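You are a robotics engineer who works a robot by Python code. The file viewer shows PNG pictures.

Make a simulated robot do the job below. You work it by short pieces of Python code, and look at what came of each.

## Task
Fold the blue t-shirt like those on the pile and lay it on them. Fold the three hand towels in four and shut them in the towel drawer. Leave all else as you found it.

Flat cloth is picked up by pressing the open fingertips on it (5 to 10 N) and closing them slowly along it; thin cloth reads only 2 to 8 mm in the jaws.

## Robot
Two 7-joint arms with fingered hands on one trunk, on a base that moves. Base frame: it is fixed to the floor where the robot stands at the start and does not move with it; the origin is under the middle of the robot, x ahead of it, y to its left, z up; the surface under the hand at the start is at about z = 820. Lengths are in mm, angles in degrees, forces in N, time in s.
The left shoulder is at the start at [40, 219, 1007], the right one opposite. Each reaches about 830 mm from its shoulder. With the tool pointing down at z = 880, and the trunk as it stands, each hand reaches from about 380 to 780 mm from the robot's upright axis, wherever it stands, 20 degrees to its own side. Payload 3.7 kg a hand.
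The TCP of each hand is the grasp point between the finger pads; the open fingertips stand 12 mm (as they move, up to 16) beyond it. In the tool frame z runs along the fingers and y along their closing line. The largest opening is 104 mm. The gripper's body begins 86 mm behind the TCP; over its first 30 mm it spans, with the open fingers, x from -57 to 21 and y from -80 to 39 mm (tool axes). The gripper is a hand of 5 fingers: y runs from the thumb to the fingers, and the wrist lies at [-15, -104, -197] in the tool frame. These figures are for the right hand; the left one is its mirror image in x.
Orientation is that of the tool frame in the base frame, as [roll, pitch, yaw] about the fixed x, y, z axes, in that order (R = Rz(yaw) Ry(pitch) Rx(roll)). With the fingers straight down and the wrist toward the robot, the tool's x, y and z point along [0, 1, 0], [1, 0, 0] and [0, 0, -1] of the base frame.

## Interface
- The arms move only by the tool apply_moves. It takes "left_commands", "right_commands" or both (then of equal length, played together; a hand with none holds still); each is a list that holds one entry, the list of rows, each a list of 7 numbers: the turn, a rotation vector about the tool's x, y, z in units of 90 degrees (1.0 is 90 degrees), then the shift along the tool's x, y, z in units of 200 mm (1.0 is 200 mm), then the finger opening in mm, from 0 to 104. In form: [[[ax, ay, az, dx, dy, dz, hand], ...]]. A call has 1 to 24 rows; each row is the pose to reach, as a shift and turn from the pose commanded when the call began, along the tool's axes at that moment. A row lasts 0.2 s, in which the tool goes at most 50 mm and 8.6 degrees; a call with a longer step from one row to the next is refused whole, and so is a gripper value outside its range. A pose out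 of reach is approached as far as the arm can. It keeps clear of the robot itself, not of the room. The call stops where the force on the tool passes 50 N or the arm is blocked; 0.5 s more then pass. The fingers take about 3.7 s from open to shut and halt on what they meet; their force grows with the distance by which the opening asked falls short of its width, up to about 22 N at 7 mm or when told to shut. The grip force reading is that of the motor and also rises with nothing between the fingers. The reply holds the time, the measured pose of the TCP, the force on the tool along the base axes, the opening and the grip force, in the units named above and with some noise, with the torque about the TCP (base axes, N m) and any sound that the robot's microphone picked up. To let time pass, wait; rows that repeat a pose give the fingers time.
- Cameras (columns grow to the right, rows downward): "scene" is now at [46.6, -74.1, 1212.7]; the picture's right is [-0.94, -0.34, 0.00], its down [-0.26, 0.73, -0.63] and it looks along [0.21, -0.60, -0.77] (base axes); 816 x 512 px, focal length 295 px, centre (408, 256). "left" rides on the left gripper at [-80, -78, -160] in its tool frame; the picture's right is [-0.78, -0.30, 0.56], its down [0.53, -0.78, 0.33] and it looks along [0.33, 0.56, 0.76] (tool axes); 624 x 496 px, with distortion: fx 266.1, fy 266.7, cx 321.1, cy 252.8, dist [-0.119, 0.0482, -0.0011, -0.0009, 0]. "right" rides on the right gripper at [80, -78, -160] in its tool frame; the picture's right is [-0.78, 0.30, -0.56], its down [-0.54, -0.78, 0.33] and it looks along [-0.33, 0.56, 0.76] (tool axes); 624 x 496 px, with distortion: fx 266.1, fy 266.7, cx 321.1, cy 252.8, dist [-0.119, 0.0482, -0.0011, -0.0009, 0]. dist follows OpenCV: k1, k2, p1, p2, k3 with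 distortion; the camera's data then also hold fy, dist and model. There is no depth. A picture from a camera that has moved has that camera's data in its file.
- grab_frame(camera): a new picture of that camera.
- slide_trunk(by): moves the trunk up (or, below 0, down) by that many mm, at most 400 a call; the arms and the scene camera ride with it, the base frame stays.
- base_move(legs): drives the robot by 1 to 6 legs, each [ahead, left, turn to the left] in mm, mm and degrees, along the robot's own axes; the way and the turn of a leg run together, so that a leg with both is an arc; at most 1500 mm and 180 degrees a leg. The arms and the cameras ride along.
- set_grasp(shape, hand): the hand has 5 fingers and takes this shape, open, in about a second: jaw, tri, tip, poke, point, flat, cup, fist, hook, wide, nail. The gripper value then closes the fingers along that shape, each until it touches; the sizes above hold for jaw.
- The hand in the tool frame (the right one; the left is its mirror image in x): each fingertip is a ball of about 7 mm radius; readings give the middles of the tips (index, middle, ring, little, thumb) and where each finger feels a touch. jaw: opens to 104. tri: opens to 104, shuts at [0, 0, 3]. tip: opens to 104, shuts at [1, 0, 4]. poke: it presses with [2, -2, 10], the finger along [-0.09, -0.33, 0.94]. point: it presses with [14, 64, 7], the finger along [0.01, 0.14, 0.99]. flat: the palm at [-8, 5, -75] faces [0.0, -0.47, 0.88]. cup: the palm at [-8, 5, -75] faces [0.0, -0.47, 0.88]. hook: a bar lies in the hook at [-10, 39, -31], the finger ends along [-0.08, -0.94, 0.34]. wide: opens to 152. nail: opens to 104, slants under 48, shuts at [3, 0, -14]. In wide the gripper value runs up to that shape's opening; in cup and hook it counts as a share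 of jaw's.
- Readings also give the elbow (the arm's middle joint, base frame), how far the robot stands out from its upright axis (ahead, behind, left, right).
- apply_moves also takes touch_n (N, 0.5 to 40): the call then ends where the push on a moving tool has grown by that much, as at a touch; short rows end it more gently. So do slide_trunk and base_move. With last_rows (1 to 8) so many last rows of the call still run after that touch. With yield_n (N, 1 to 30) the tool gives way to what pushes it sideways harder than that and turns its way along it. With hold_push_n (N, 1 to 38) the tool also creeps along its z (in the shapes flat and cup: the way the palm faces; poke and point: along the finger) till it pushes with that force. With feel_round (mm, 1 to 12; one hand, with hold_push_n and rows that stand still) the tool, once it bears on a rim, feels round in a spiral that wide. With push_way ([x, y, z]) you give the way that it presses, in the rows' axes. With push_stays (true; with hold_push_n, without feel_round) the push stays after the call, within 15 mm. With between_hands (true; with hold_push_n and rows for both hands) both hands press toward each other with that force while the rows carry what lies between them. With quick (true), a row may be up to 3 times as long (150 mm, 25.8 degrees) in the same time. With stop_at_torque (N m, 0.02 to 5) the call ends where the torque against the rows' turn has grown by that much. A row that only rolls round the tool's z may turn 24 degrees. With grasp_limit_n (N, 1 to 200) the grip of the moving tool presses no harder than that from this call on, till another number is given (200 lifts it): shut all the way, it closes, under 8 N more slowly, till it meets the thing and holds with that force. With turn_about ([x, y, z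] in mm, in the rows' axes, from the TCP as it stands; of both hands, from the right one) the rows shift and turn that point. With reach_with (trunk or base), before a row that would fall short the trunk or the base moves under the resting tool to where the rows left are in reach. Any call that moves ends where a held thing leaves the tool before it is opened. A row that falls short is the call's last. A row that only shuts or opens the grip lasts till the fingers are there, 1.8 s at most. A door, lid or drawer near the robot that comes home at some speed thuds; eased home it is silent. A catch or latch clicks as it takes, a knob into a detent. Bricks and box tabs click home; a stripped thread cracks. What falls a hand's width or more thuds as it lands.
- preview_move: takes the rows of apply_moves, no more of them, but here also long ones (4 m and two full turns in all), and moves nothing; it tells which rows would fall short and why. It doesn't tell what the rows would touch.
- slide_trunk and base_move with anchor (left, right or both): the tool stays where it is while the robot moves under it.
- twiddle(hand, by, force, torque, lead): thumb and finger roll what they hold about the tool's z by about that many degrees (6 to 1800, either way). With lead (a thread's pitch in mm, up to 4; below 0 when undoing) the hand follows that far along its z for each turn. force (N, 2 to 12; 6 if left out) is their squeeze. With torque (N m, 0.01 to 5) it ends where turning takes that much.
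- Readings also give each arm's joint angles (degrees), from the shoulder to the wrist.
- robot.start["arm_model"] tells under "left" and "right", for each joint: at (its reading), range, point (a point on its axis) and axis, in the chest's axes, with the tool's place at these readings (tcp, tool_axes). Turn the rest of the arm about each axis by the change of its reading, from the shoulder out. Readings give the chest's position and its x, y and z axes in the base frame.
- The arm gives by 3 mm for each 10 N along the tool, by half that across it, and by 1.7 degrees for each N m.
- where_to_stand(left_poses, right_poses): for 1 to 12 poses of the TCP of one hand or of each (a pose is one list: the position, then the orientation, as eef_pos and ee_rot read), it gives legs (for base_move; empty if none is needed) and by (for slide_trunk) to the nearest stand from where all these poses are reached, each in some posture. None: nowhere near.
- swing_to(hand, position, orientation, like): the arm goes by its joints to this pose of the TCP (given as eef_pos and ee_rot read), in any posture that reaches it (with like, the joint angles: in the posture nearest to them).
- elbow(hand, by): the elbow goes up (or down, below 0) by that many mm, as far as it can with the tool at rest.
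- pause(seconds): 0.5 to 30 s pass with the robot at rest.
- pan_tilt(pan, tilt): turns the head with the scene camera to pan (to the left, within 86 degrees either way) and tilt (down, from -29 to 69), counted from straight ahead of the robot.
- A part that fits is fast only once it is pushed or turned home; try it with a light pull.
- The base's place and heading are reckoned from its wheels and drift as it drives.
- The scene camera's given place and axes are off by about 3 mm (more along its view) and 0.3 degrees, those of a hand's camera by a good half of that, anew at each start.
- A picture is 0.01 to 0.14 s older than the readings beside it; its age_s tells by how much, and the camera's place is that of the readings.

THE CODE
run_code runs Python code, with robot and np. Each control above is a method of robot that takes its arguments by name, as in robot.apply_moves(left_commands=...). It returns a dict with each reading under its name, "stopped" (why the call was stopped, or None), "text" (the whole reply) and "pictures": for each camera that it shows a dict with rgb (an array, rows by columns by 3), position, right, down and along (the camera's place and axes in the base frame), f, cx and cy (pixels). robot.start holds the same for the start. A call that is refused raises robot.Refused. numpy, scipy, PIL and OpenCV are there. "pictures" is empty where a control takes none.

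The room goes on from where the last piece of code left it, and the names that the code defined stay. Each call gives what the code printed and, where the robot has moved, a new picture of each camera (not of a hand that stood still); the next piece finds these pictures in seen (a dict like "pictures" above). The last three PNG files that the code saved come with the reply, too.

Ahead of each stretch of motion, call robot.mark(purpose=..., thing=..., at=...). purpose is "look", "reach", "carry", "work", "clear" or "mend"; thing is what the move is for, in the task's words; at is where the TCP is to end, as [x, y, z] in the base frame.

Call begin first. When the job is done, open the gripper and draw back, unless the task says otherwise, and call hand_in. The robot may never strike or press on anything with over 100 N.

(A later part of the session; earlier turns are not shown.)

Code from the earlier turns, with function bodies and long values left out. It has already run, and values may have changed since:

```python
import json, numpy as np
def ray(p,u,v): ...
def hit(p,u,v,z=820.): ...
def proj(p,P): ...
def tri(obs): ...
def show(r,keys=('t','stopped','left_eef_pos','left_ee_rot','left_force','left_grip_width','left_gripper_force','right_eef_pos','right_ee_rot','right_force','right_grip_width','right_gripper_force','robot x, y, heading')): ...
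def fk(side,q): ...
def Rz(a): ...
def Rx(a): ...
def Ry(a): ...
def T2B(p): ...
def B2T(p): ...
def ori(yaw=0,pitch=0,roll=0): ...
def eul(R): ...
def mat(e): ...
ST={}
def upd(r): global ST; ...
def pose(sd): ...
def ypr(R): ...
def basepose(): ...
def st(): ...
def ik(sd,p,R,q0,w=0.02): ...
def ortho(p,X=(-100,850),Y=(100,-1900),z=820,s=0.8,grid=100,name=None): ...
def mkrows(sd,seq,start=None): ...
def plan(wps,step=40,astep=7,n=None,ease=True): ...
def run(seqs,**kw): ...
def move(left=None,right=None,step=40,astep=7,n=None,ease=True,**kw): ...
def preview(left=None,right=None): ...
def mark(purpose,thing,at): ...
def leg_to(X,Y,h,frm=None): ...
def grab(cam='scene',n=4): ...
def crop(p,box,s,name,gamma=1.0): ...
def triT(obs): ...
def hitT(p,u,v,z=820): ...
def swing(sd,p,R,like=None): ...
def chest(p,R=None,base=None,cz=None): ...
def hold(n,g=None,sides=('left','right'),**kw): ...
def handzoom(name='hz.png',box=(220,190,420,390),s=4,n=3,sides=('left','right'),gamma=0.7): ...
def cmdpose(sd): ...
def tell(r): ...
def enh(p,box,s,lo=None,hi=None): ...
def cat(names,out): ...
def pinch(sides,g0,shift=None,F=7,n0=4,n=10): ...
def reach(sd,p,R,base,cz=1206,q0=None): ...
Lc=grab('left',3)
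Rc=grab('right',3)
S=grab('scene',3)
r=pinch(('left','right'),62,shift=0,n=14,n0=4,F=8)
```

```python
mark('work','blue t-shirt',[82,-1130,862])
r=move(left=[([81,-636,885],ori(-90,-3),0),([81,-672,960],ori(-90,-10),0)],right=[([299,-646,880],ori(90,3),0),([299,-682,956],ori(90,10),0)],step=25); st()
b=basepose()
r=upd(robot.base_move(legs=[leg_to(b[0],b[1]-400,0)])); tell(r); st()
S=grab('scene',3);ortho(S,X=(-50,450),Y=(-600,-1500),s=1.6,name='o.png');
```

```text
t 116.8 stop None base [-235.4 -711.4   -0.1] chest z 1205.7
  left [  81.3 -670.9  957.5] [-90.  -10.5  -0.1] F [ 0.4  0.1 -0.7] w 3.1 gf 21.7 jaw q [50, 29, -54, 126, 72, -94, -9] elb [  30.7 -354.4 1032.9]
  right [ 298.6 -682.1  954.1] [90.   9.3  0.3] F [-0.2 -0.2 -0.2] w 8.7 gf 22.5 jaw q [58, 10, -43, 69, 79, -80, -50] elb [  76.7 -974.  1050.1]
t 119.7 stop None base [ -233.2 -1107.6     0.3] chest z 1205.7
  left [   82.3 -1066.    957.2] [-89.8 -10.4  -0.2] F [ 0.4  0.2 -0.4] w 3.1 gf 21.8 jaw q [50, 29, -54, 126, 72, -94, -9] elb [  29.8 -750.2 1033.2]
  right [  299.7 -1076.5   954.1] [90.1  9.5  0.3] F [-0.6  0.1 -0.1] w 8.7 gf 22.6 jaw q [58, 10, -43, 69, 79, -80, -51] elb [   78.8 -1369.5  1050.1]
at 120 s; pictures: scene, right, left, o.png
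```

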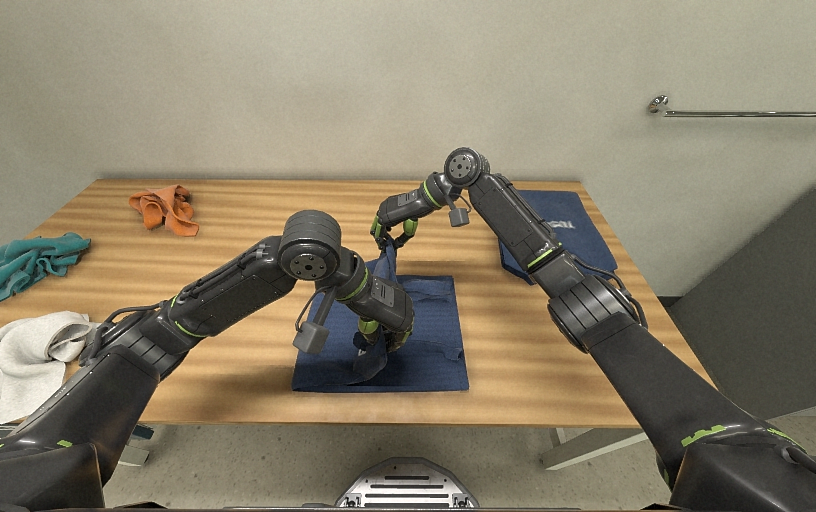

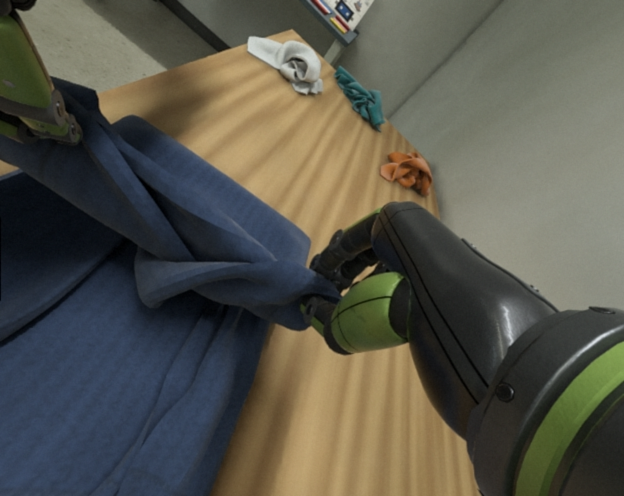

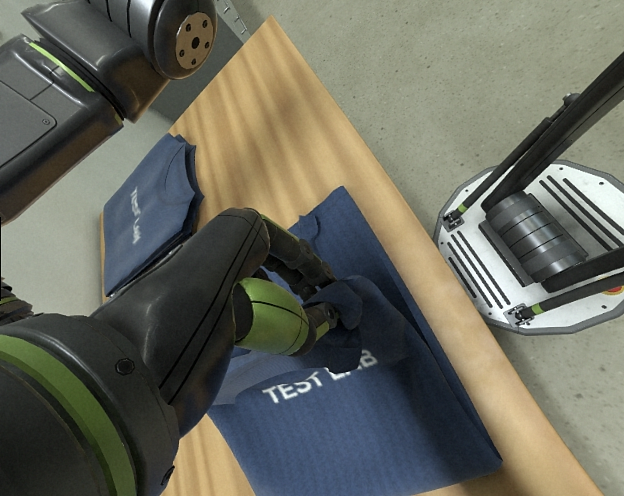

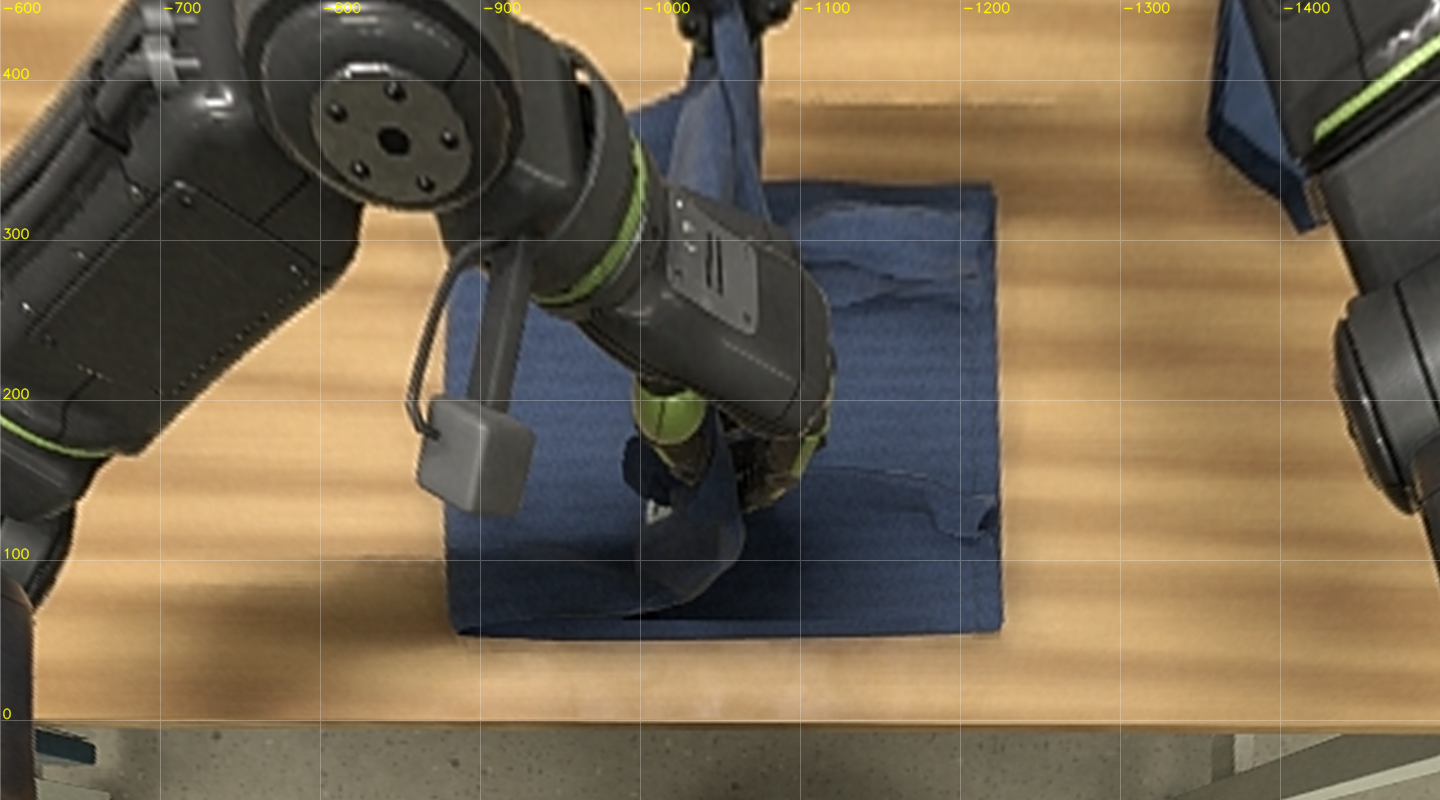

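```python
r=move(left=[([82,-1105,915],ori(-90,-14),0),([82,-1130,868],ori(-90,-16),0)],right=[([300,-1113,912],ori(90,14),0),([300,-1136,864],ori(90,16),0)],step=22); st()
S=grab('scene',3);ortho(S,X=(-50,450),Y=(-600,-1500),s=1.6,name='o.png');
handzoom(box=(180,120,560,496),s=2.2)
```

```text
t 122.5 stop None base [ -233.2 -1107.8     0.3] chest z 1205.7
  left [   82.  -1130.7   869. ] [-89.8 -16.1   0.2] F [0.8 0.2 0.1] w 3.1 gf 22.2 jaw q [47, 18, -68, 114, 56, -89, -9] elb [  32.4 -811.7 1000.9]
  right [  299.4 -1136.1   864.4] [90.1 15.9 -0.2] F [-0.6  0.1  0.3] w 7.4 gf 22.1 jaw q [47, 16, -37, 64, 85, -75, -69] elb [   40.3 -1400.3  1006. ]
at 123 s; pictures: scene, right, left, o.png, hz.png
```

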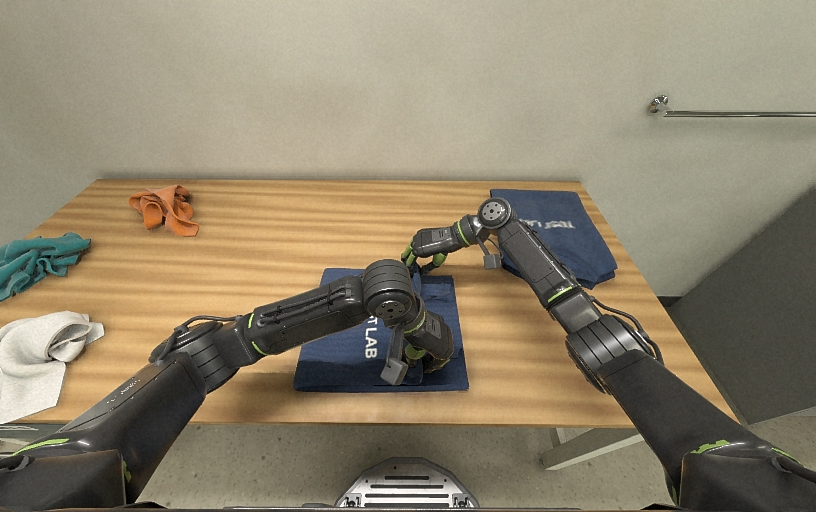

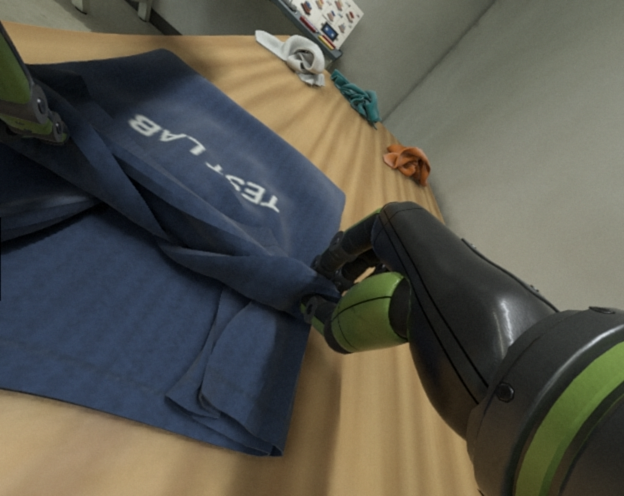

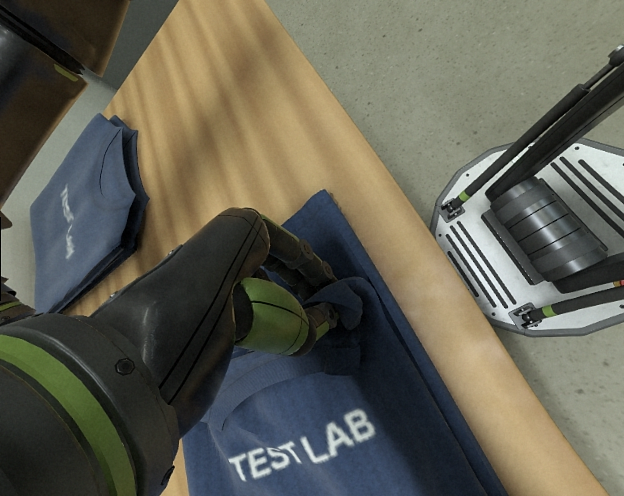

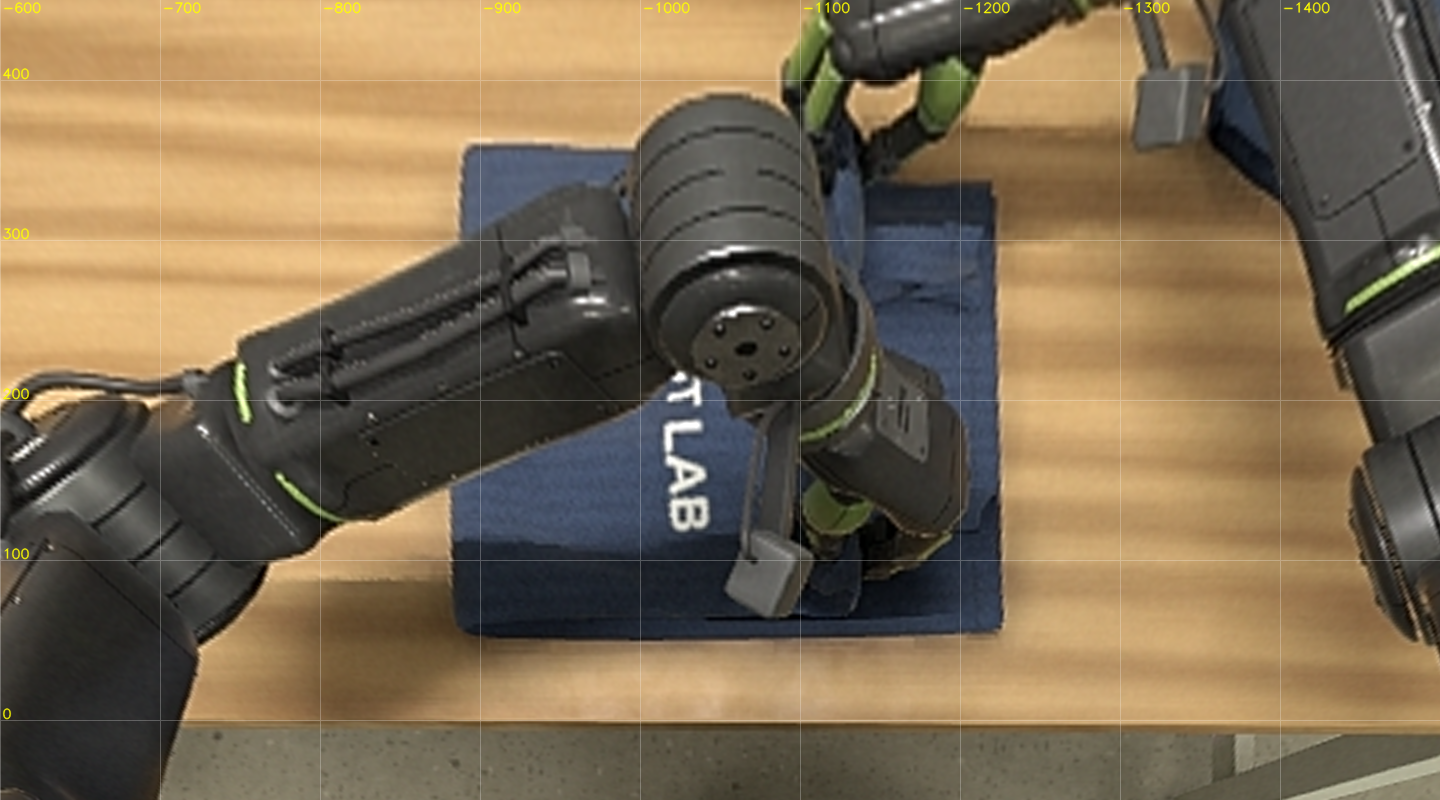

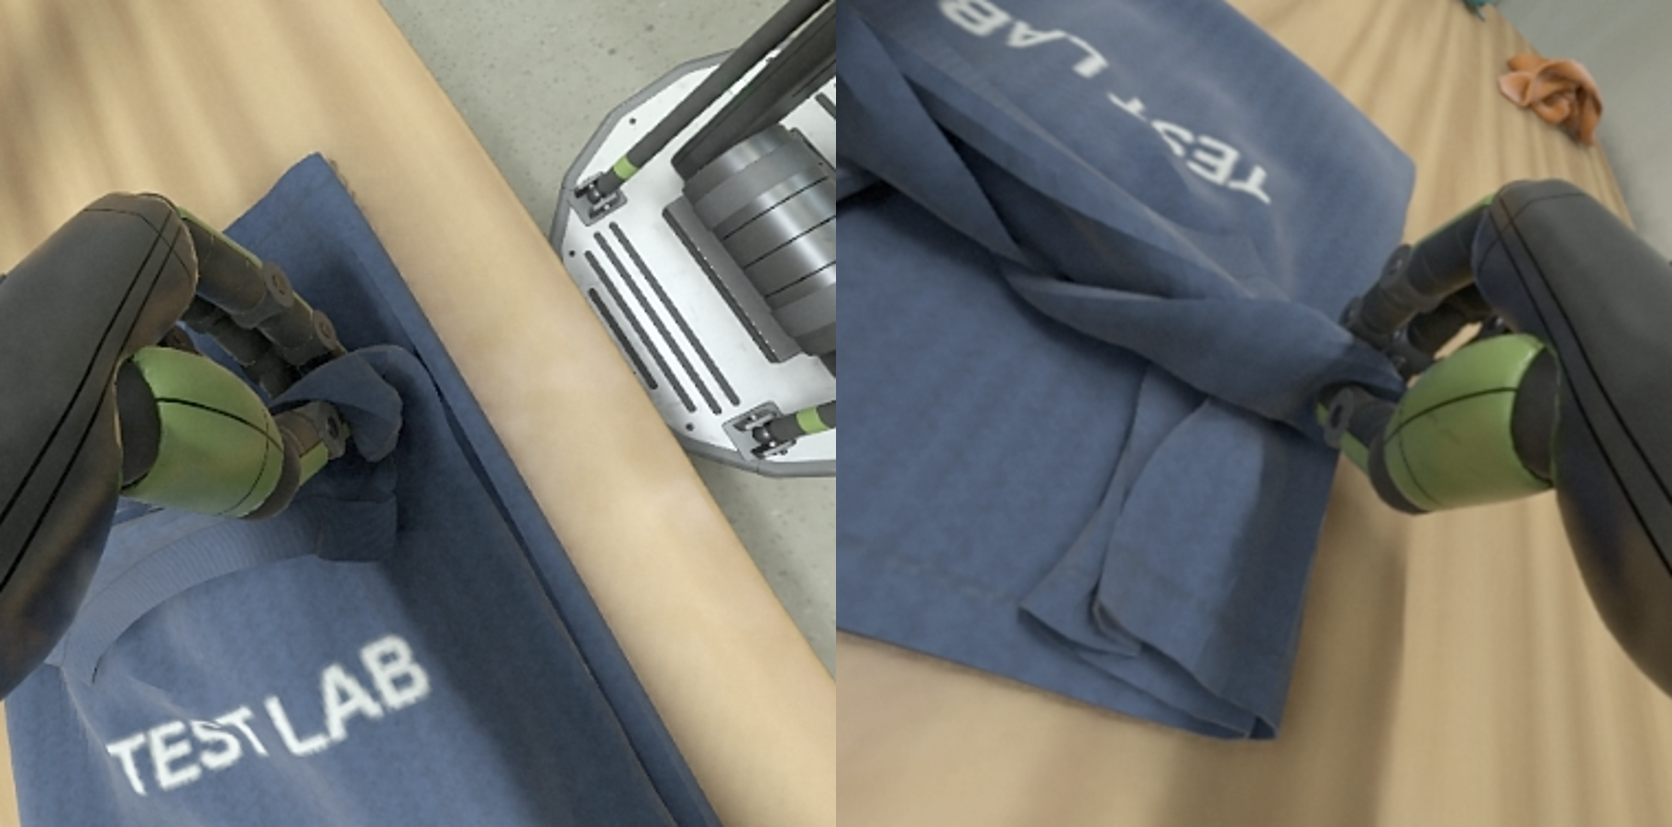

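```python
mark('work','blue t-shirt',[90,-1260,858])
r=move(left=[([82,-1128,862],ori(-90,-8),22),([86,-1128,862],ori(-90,4),50)],right=[([300,-1134,858],ori(90,8),22),([296,-1134,858],ori(90,-4),50)],n=9); st()
handzoom(box=(180,120,560,496),s=2.2)
S=grab('scene',3);ortho(S,X=(-50,450),Y=(-600,-1500),s=1.6,name='o.png');
```

```text
t 125.4 stop None base [ -233.2 -1107.8     0.3] chest z 1205.6
  left [   85.8 -1128.1   860.9] [-90.1   3.7  -0.3] F [-0.1  0.  -0.1] w 48.7 gf 0.1 jaw q [36, 29, -60, 117, 63, -69, -22] elb [ -18.7 -752.6  982. ]
  right [  296.6 -1133.3   857.8] [90.  -3.7  0.4] F [ 0.1 -0.   0.2] w 49.9 gf 0.0 jaw q [54, 12, -48, 65, 71, -80, -55] elb [   63.7 -1381.9  1031. ]
at 125 s; pictures: scene, right, left, hz.png, o.png
```

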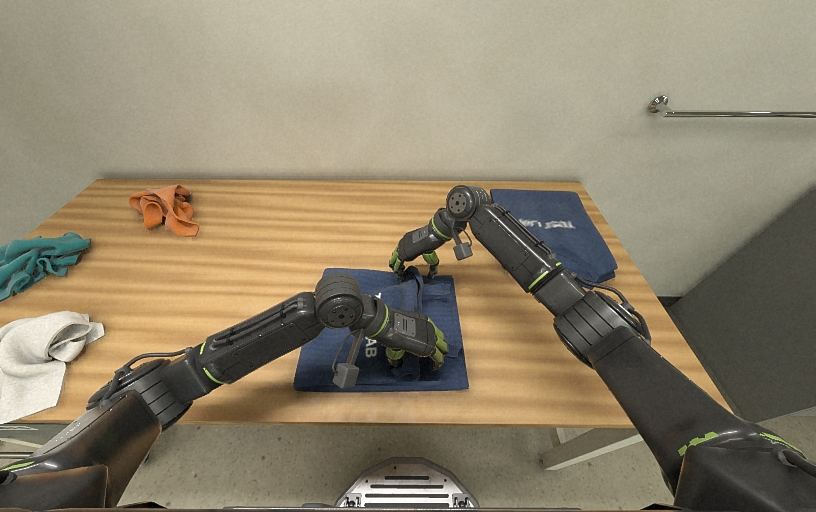

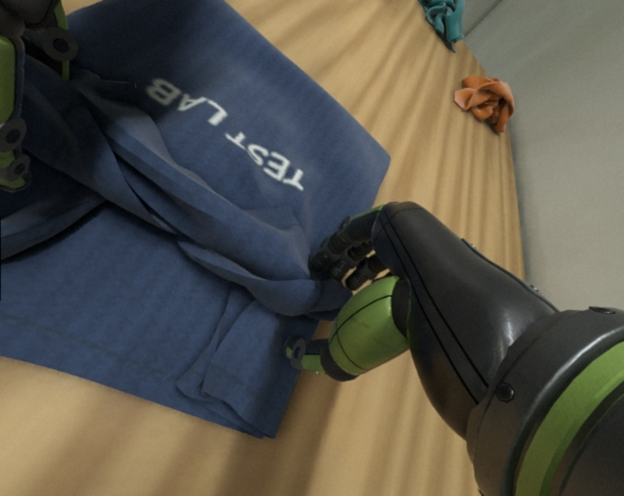

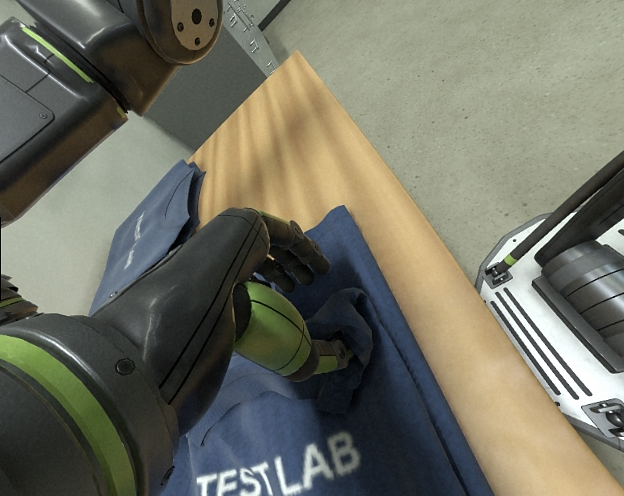

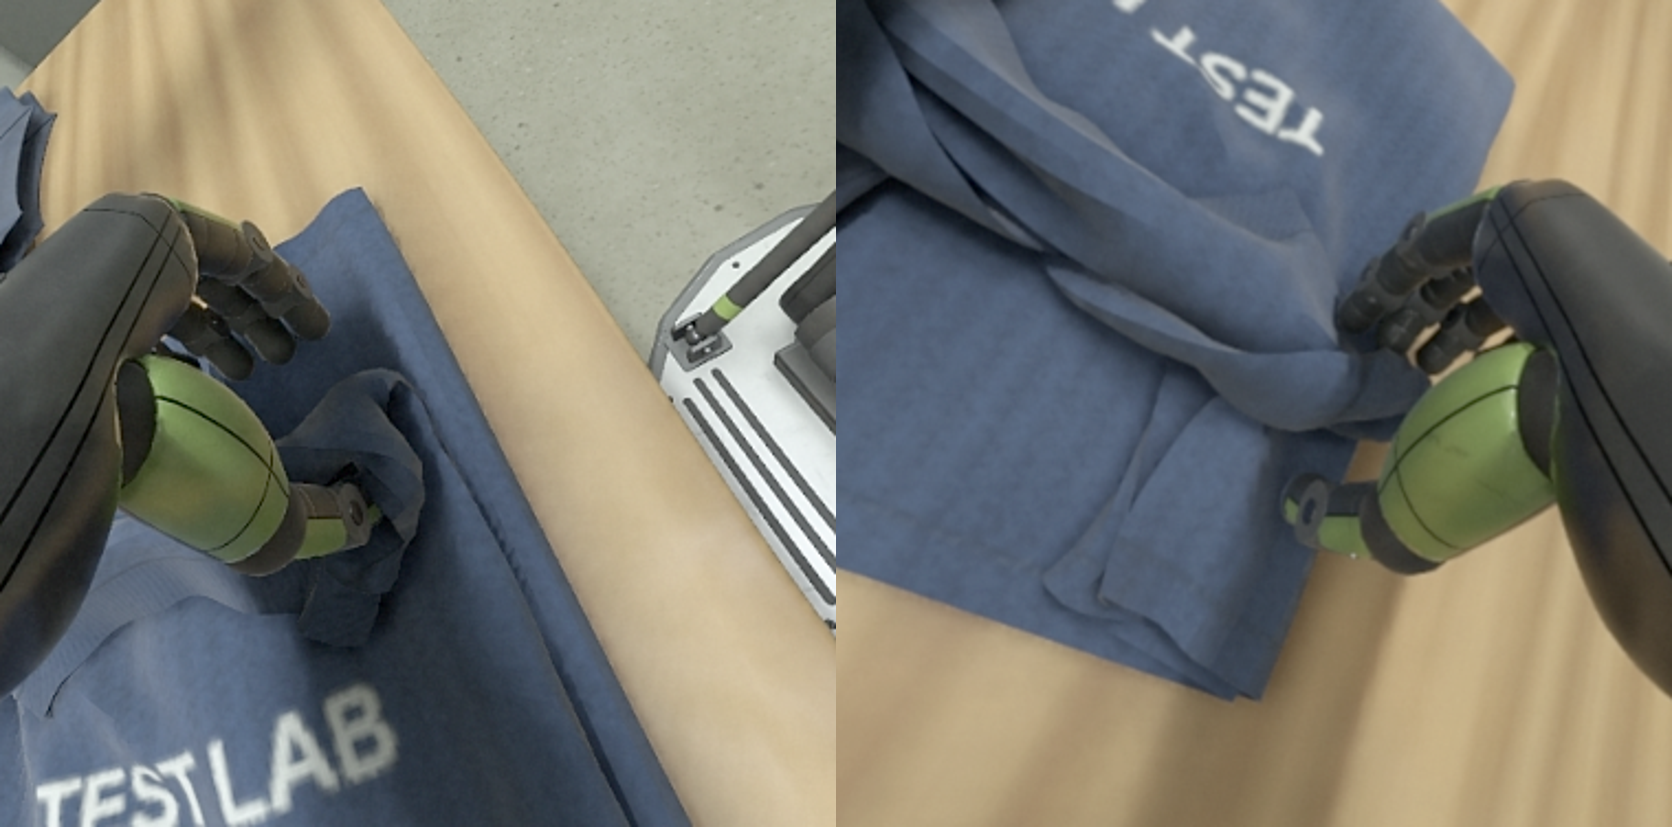

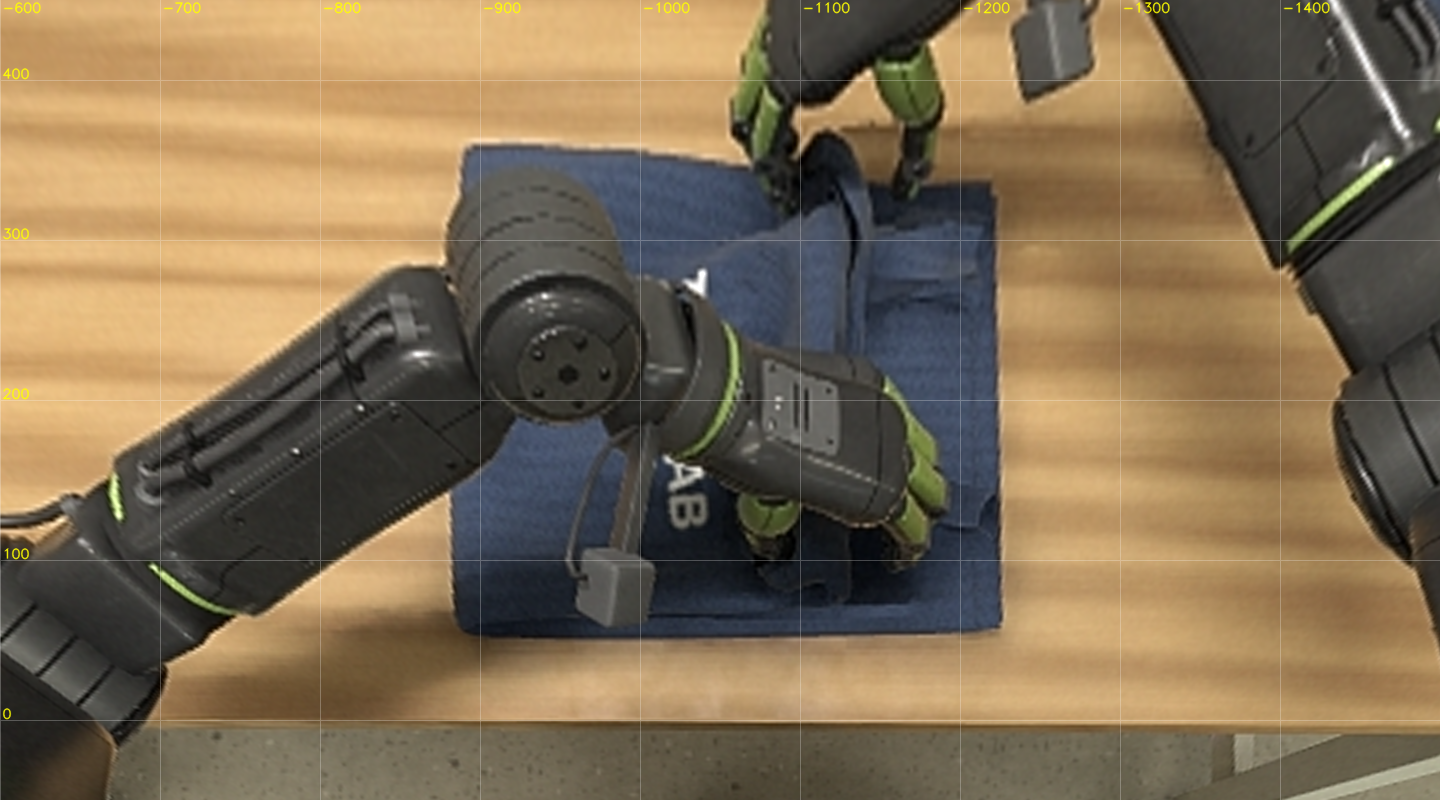

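```python
r=move(left=[([90,-1190,858],ori(-90,5),50),([92,-1275,853],ori(-90,5),50)],right=[([288,-1195,853],ori(90,-5),50),([280,-1280,848],ori(90,-5),50)],step=12); st()
handzoom(box=(180,120,560,496),s=2.2)
S=grab('scene',3);ortho(S,X=(-50,450),Y=(-600,-1500),s=1.6,name='o.png');
```

```text
t 129.2 stop None base [ -233.2 -1107.8     0.3] chest z 1205.2
  left [   91.6 -1275.2   854. ] [-90.1   5.1   0. ] F [-0.2  0.1 -0.1] w 48.7 gf 0.0 jaw q [40, 4, -67, 98, 52, -67, -16] elb [  15.5 -883.1  969. ]
  right [  280.5 -1282.    847.9] [89.9 -5.1  0. ] F [0.  0.  0.1] w 50.2 gf 0.0 jaw q [48, 31, -43, 74, 78, -84, -64] elb [   22.3 -1479.   1029.2]
at 129 s; pictures: scene, right, left, hz.png, o.png
```

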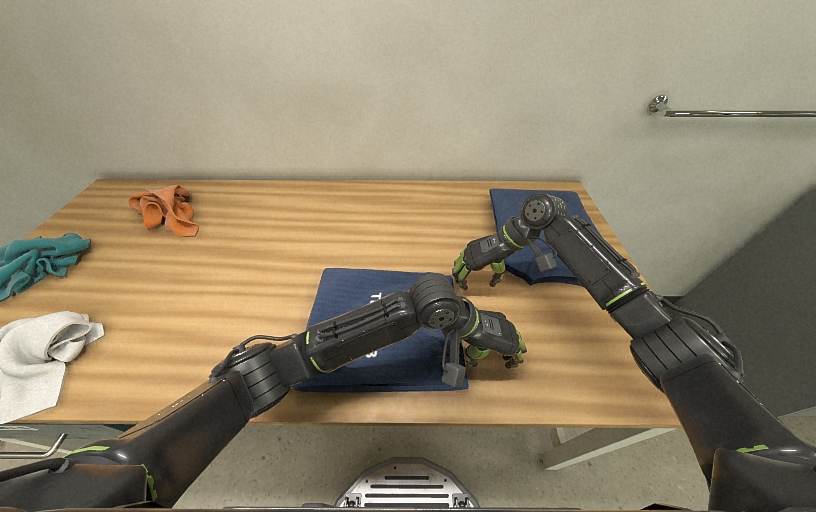

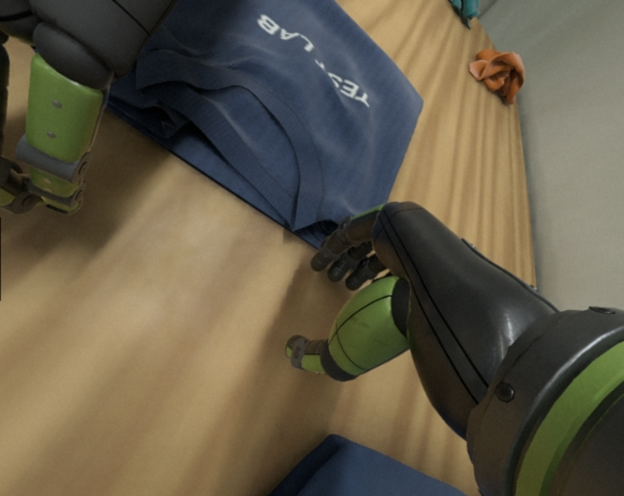

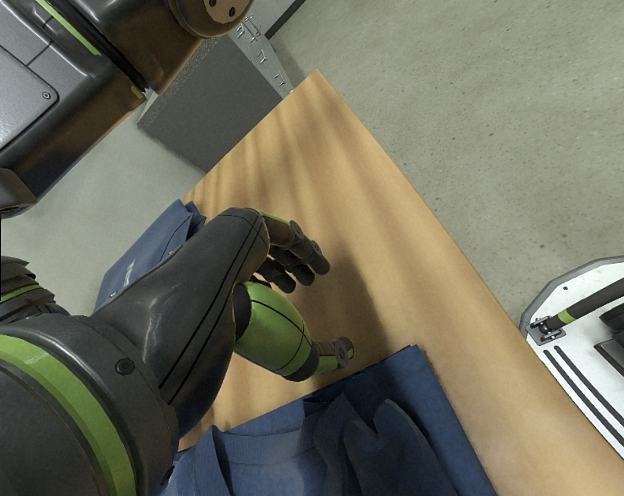

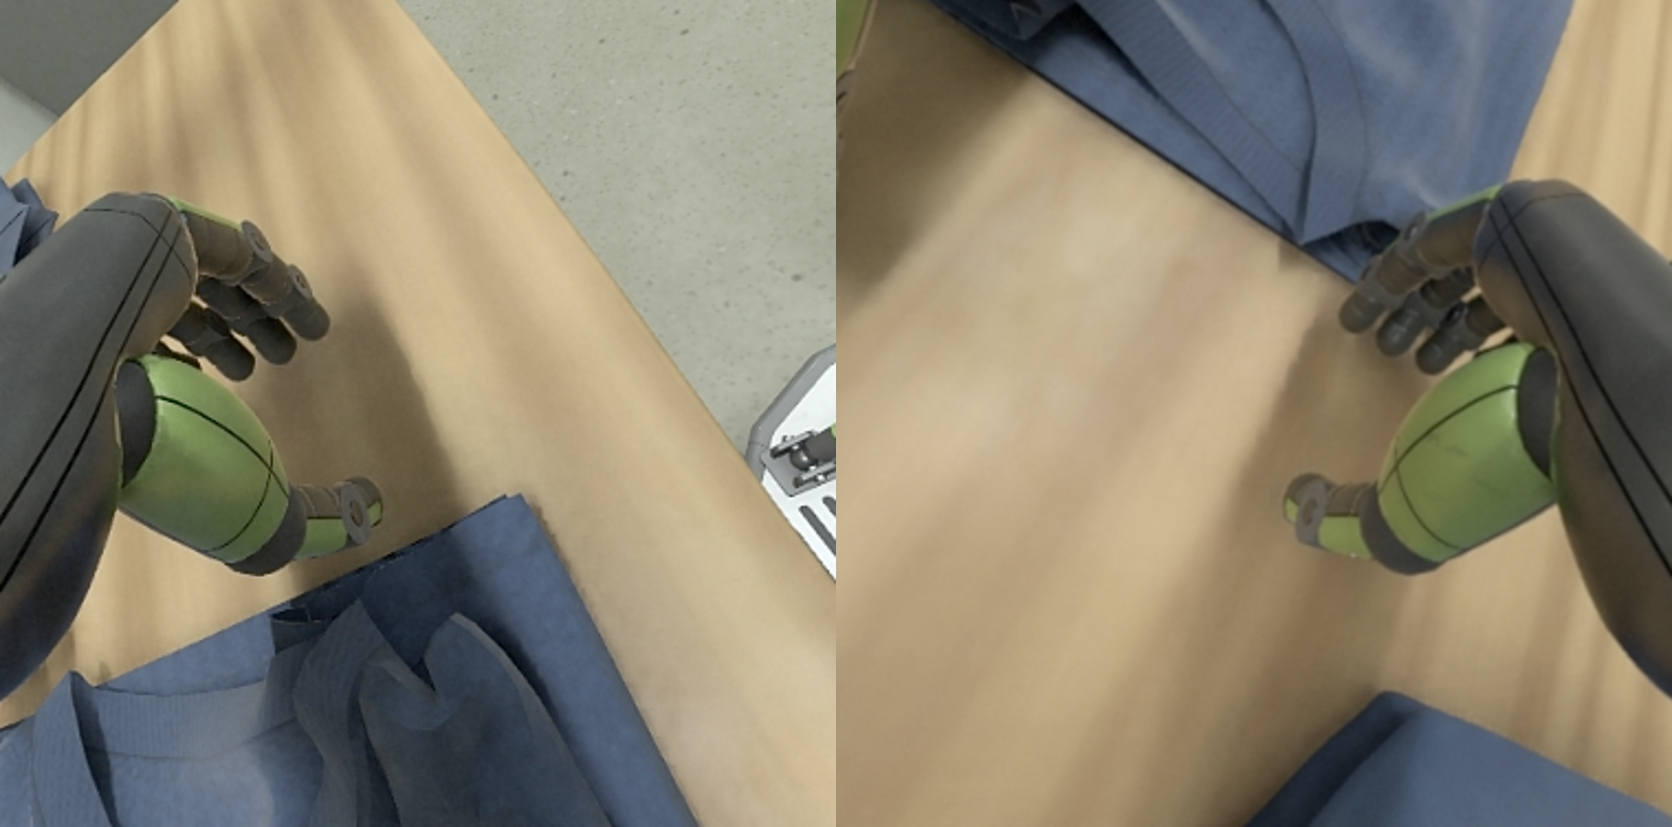

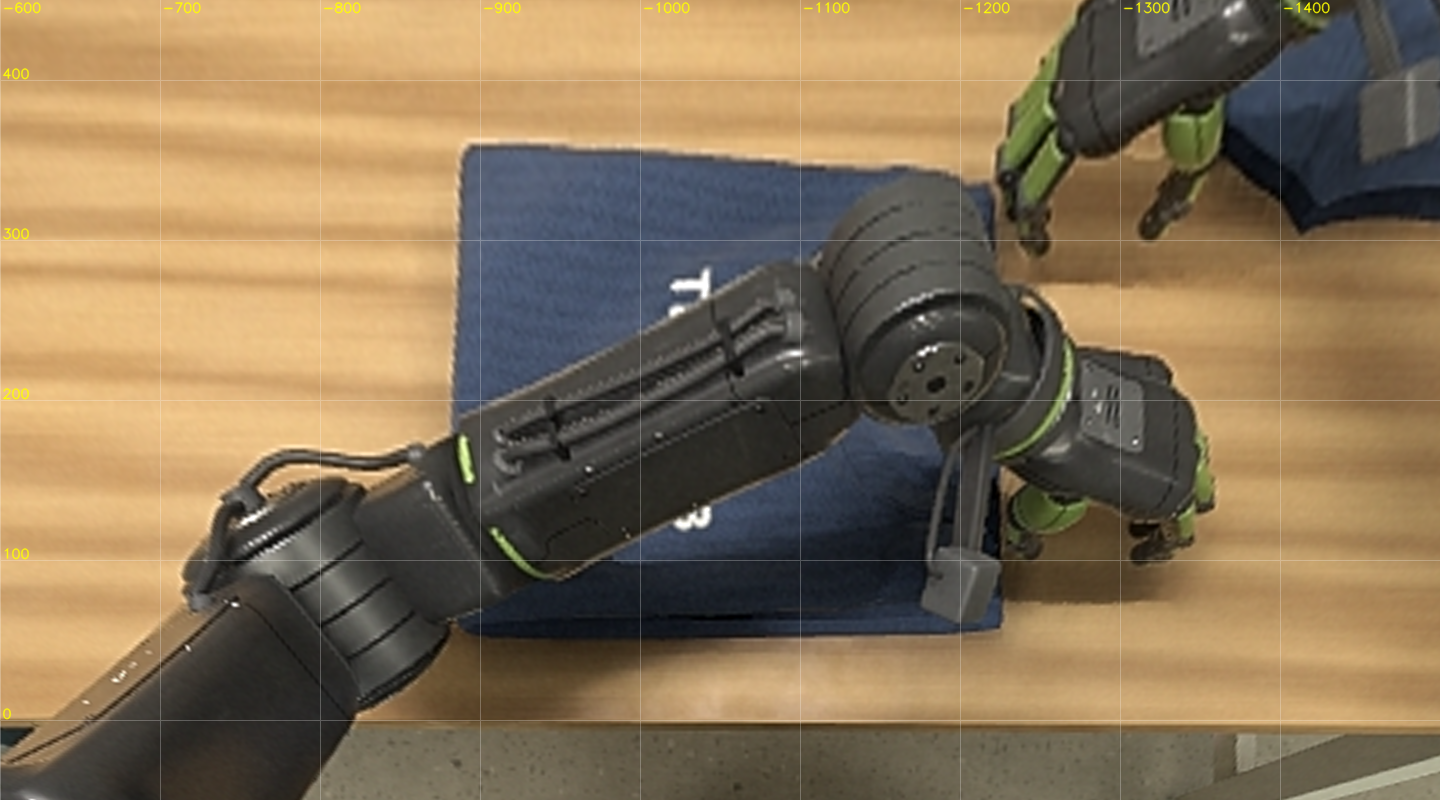

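```python
for base,L in [((-240,-1390,35),[('left',[95,-1185,836],ori(50)),('right',[290,-1185,832],ori(120)),('left',[95,-1120,1000],ori(50,20)),('right',[290,-1120,1000],ori(120,20)),('left',[95,-1050,1200],ori(55,45)),('right',[290,-1050,1200],ori(110,45))]),
               ((-290,-1390,35),[('left',[95,-1185,836],ori(50)),('right',[290,-1185,832],ori(120)),('left',[95,-1120,1000],ori(50,20)),('right',[290,-1120,1000],ori(120,20)),('left',[95,-1050,1200],ori(55,45)),('right',[290,-1050,1200],ori(110,45))]),
               ((-165,-1385,-10),[('left',[665,-1410,1190],ori(-25,58)),('right',[650,-1605,1190],ori(12,58)),('left',[560,-1402,1030],ori(-30,35)),('right',[545,-1597,1030],ori(18,35)),('left',[380,-1388,870],ori(-44,0)),('right',[366,-1583,870],ori(26,0))])]:
    print(base)
    for sd,p,R in L: print('  ',sd,p,reach(sd,p,R,base))
```

```text
(-240, -1390, 35)
   left [95, -1185, 836] ([25, 2, -60, 107, -14, -107, 69], np.float64(0.0), np.float64(0.0), array([ 181.,  213., -284.]))
   right [290, -1185, 832] ([47, 19, -32, 60, 70, -83, -69], np.float64(0.1), np.float64(0.0), array([ 273., -310., -194.]))
   left [95, -1120, 1000] ([91, 13, -103, 124, 36, -113, 121], np.float64(0.2), np.float64(0.0), array([352., 275.,  -1.]))
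   right [290, -1120, 1000] ([58, 13, -19, 58, 79, -91, -65], np.float64(0.1), np.float64(0.0), array([ 313., -283., -147.]))
   left [95, -1050, 1200] ([48, -7, -42, 128, -46, -113, 24], np.float64(0.1), np.float64(0.0), array([ 283.,  169., -197.]))
   right [290, -1050, 1200] ([68, 6, -8, 58, 84, -79, -51], np.float64(0.1), np.float64(0.0), array([ 340., -250.,  -96.]))
(-290, -1390, 35)
   left [95, -1185, 836] ([31, -3, -59, 95, -11, -103, 70], np.float64(0.0), np.float64(0.0), array([ 209.,  186., -266.]))
   right [290, -1185, 832] ([56, 14, -26, 39, 66, -84, -82], np.float64(0.2), np.float64(0.0), array([ 306., -285., -159.]))
   left [95, -1120, 1000] ([80, 11, -92, 113, 25, -113, 105], np.float64(0.2), np.float64(0.0), array([349., 262., -57.]))
   right [290, -1120, 1000] ([69, 10, -14, 33, 74, -93, -79], np.float64(0.3), np.float64(0.0), array([ 339., -267.,  -92.]))
   left [95, -1050, 1200] ([56, -3, -47, 118, -37, -113, 37], np.float64(0.1), np.float64(0.0), array([ 309.,  189., -164.]))
   right [290, -1050, 1200] ([79, 5, -2, 34, 82, -83, -65], np.float64(0.2), np.float64(0.0), array([ 353., -247.,  -39.]))
(-165, -1385, -10)
   left [665, -1410, 1190] ([72, 12, -39, 49, 23, -15, 19], np.float64(0.1), np.float64(0.0), array([341., 275., -82.]))
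   right [650, -1605, 1190] ([88, 9, -80, 28, 29, 4, 52], np.float64(0.5), np.float64(0.0), array([ 356., -246.,   -9.]))
   left [560, -1402, 1030] ([54, 21, -39, 77, 29, -40, 17], np.float64(0.0), np.float64(0.0), array([ 290.,  324., -165.]))
   right [545, -1597, 1030] ([58, 18, -39, 66, 47, -35, -3], np.float64(0.1), np.float64(0.0), array([ 306., -304., -148.]))
   left [380, -1388, 870] ([42, 26, -45, 94, 41, -70, 10], np.float64(0.0), np.float64(0.0), array([ 243.,  349., -207.]))
   right [366, -1583, 870] ([43, 26, -44, 88, 45, -68, 3], np.float64(0.0), np.float64(0.0), array([ 250., -345., -200.]))
at 129 s; pictures: none, as the robot has not moved
```

```python
mark('reach','blue t-shirt',[95,-1185,840])
def relpose(p,yaw,nb,z):
    """pose now that becomes (p,yaw) once the base stands at nb"""
    b=basepose(); d=Rz(b[2]-nb[2])@np.array([p[0]-nb[0],p[1]-nb[1],0]); return np.array([b[0]+d[0],b[1]+d[1],z]),yaw+b[2]-nb[2]
nb=(-275,-1400,35)
pl,yl=relpose([85,-1200],40,nb,935); pr,yr=relpose([295,-1200],120,nb,935); print(pl,yl,pr,yr)
r=move(left=[([100,-1265,900],ori(-80),55),(pl,ori(yl),70)],right=[([285,-1280,895],ori(90),55),(pr,ori(yr),70)],astep=8); st()
r=upd(robot.base_move(legs=[leg_to(*nb)])); tell(r); st()
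S=grab('scene',4);ortho(S,X=(-50,750),Y=(-750,-1750),s=1.4,name='o.png');
```

```text
[  176.6 -1148.3   935. ] 5.299999999999997 [  349.3 -1267.8   935. ] 85.3
t 132.5 stop None base [ -233.2 -1107.8     0.3] chest z 1206.1
  left [  176.4 -1147.8   934.7] [ 5.5  0.3 -0.3] F [-0.2  0.1 -0.4] w 70.4 gf 0.1 jaw q [53, 7, -70, 113, 17, -114, 80] elb [  59.3 -870.9 1019. ]
  right [  348.9 -1266.8   935.2] [85.7  0.2 -0.4] F [-0.2  0.   0.1] w 69.1 gf 0.1 jaw q [62, 24, -40, 58, 81, -88, -65] elb [   72.2 -1443.9  1080.1]
t 135.1 stop None base [ -279.  -1403.3    35.4] chest z 1206.0
  left [   81.5 -1199.6   935.1] [40.6  0.3 -0.2] F [ 0.3 -0.2 -0.2] w 70.4 gf 0.1 jaw q [53, 7, -70, 113, 17, -114, 80] elb [ -174.4 -1039.8  1019. ]
  right [  291.2 -1197.8   935.2] [120.9   0.3  -0.4] F [-0.2 -0.1  0. ] w 69.1 gf 0.1 jaw q [62, 24, -40, 58, 81, -88, -65] elb [  166.8 -1502.   1080. ]
at 135 s; pictures: scene, right, left, o.png
```

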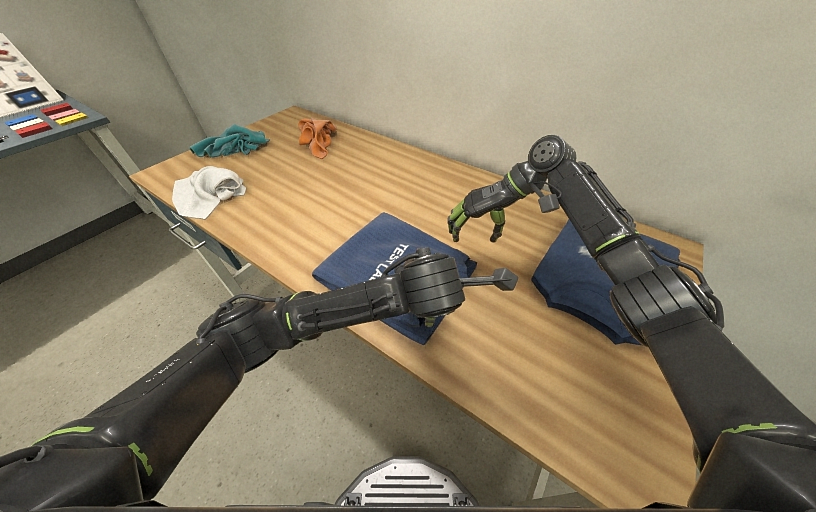

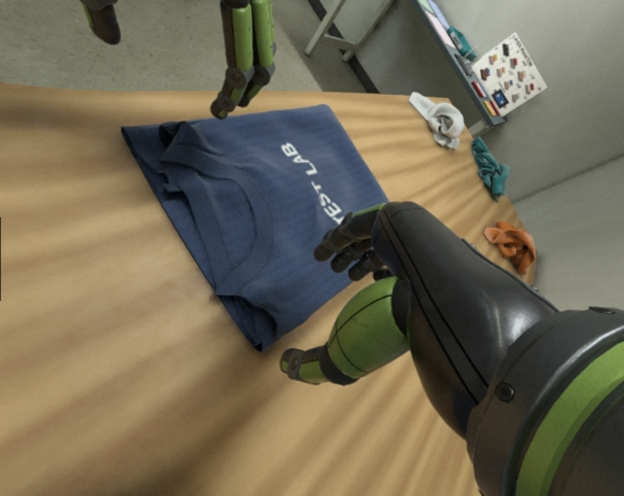

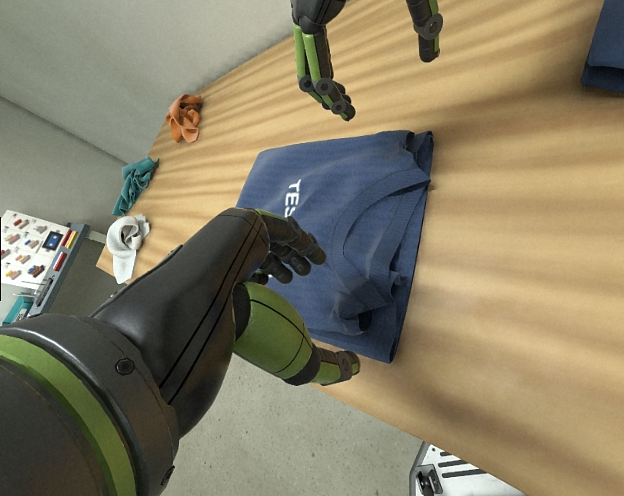

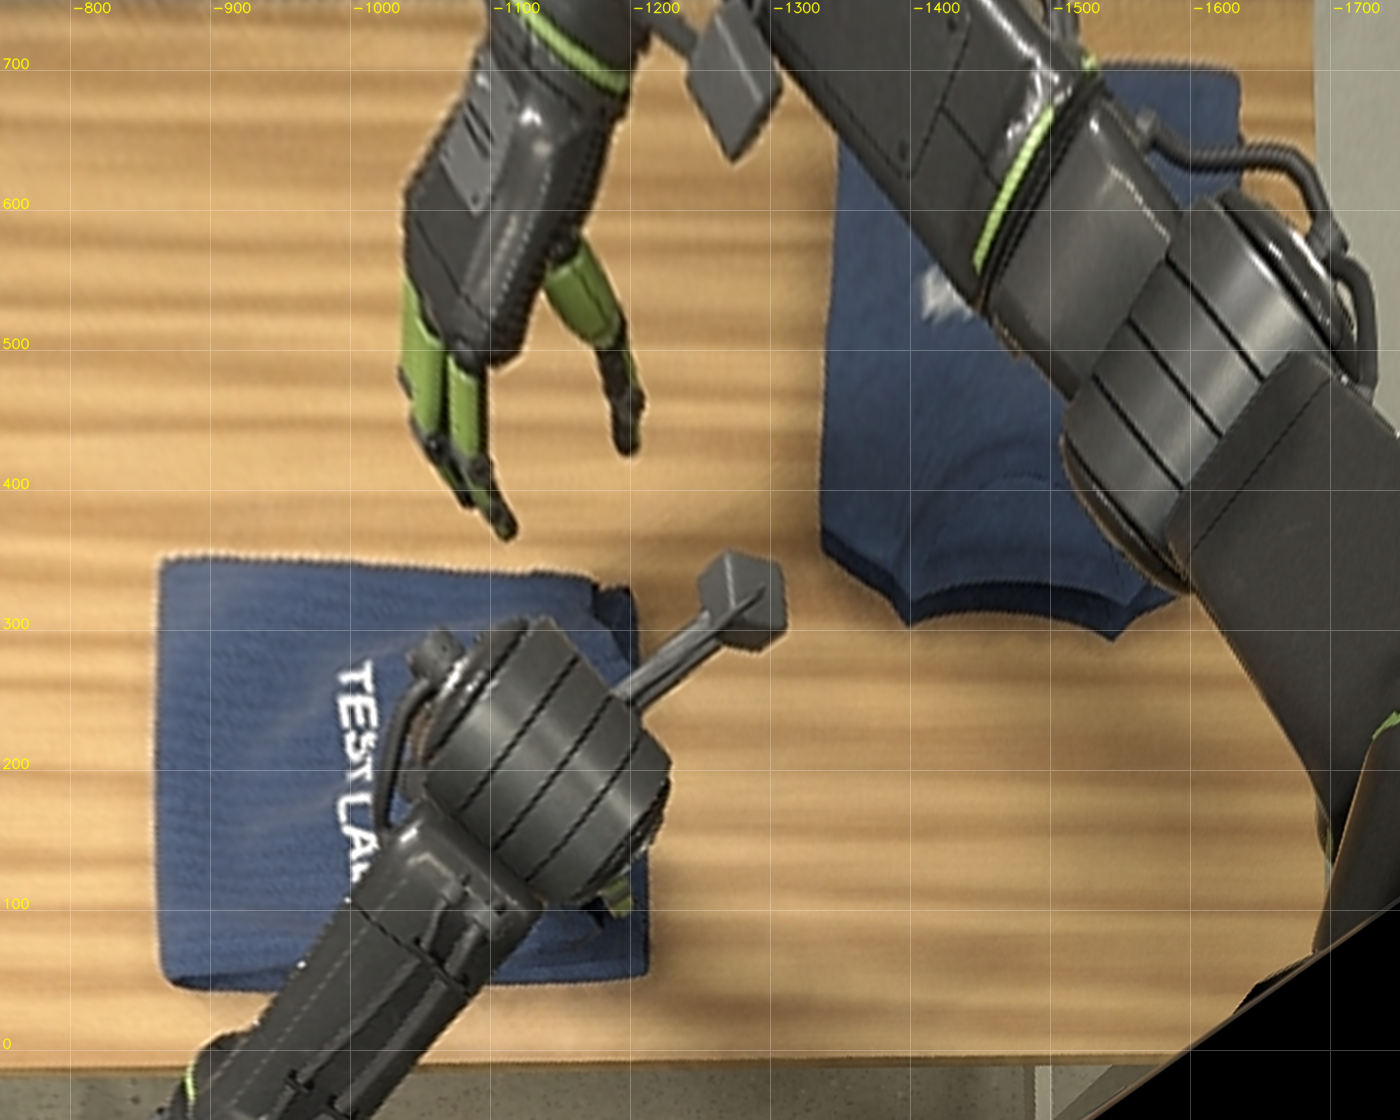

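```python
Lc=grab('left',4);Rc=grab('right',4)
def bright(p,g=0.65):
    q=dict(p); q['rgb']=(255*(p['rgb']/255.)**g).astype(np.uint8); return q
ortho(bright(Lc),X=(0,380),Y=(-1020,-1280),z=836,s=2.9,grid=50,name='a.png');ortho(bright(Rc),X=(0,380),Y=(-1020,-1280),z=832,s=2.9,grid=50,name='b.png')
cat(['a.png','b.png'],'ab.png')
print('hem near',triT([(Lc,391,362),(Rc,121,127)]),'hem far',triT([(Lc,432,132),(Rc,262,351)]))
print('tip far',triT([(Lc,431,180),(Rc,216,293)]),'tip near',triT([(Lc,391,303),(Rc,160,158)]))
print('fold far',triT([(Lc,259,152),(S,384,213)]),'fold near',triT([(Rc,327,104),(S,313,275)]))
```

```text
hem near (array([   46.9, -1221.2,   827.5]), array([0.5, 0.5])) hem far (array([  317.7, -1211.8,   830.6]), array([0.2, 0.2]))
tip far (array([  244.9, -1223.2,   835.9]), array([0.2, 0.2])) tip near (array([  101.7, -1211.1,   845.8]), array([2., 2.]))
fold far (array([ 325.8, -891.5,  845.1]), array([1.3, 1.3])) fold near (array([  40.8, -892. ,  839. ]), array([0.3, 0.3]))
at 135 s; pictures: ab.png
```

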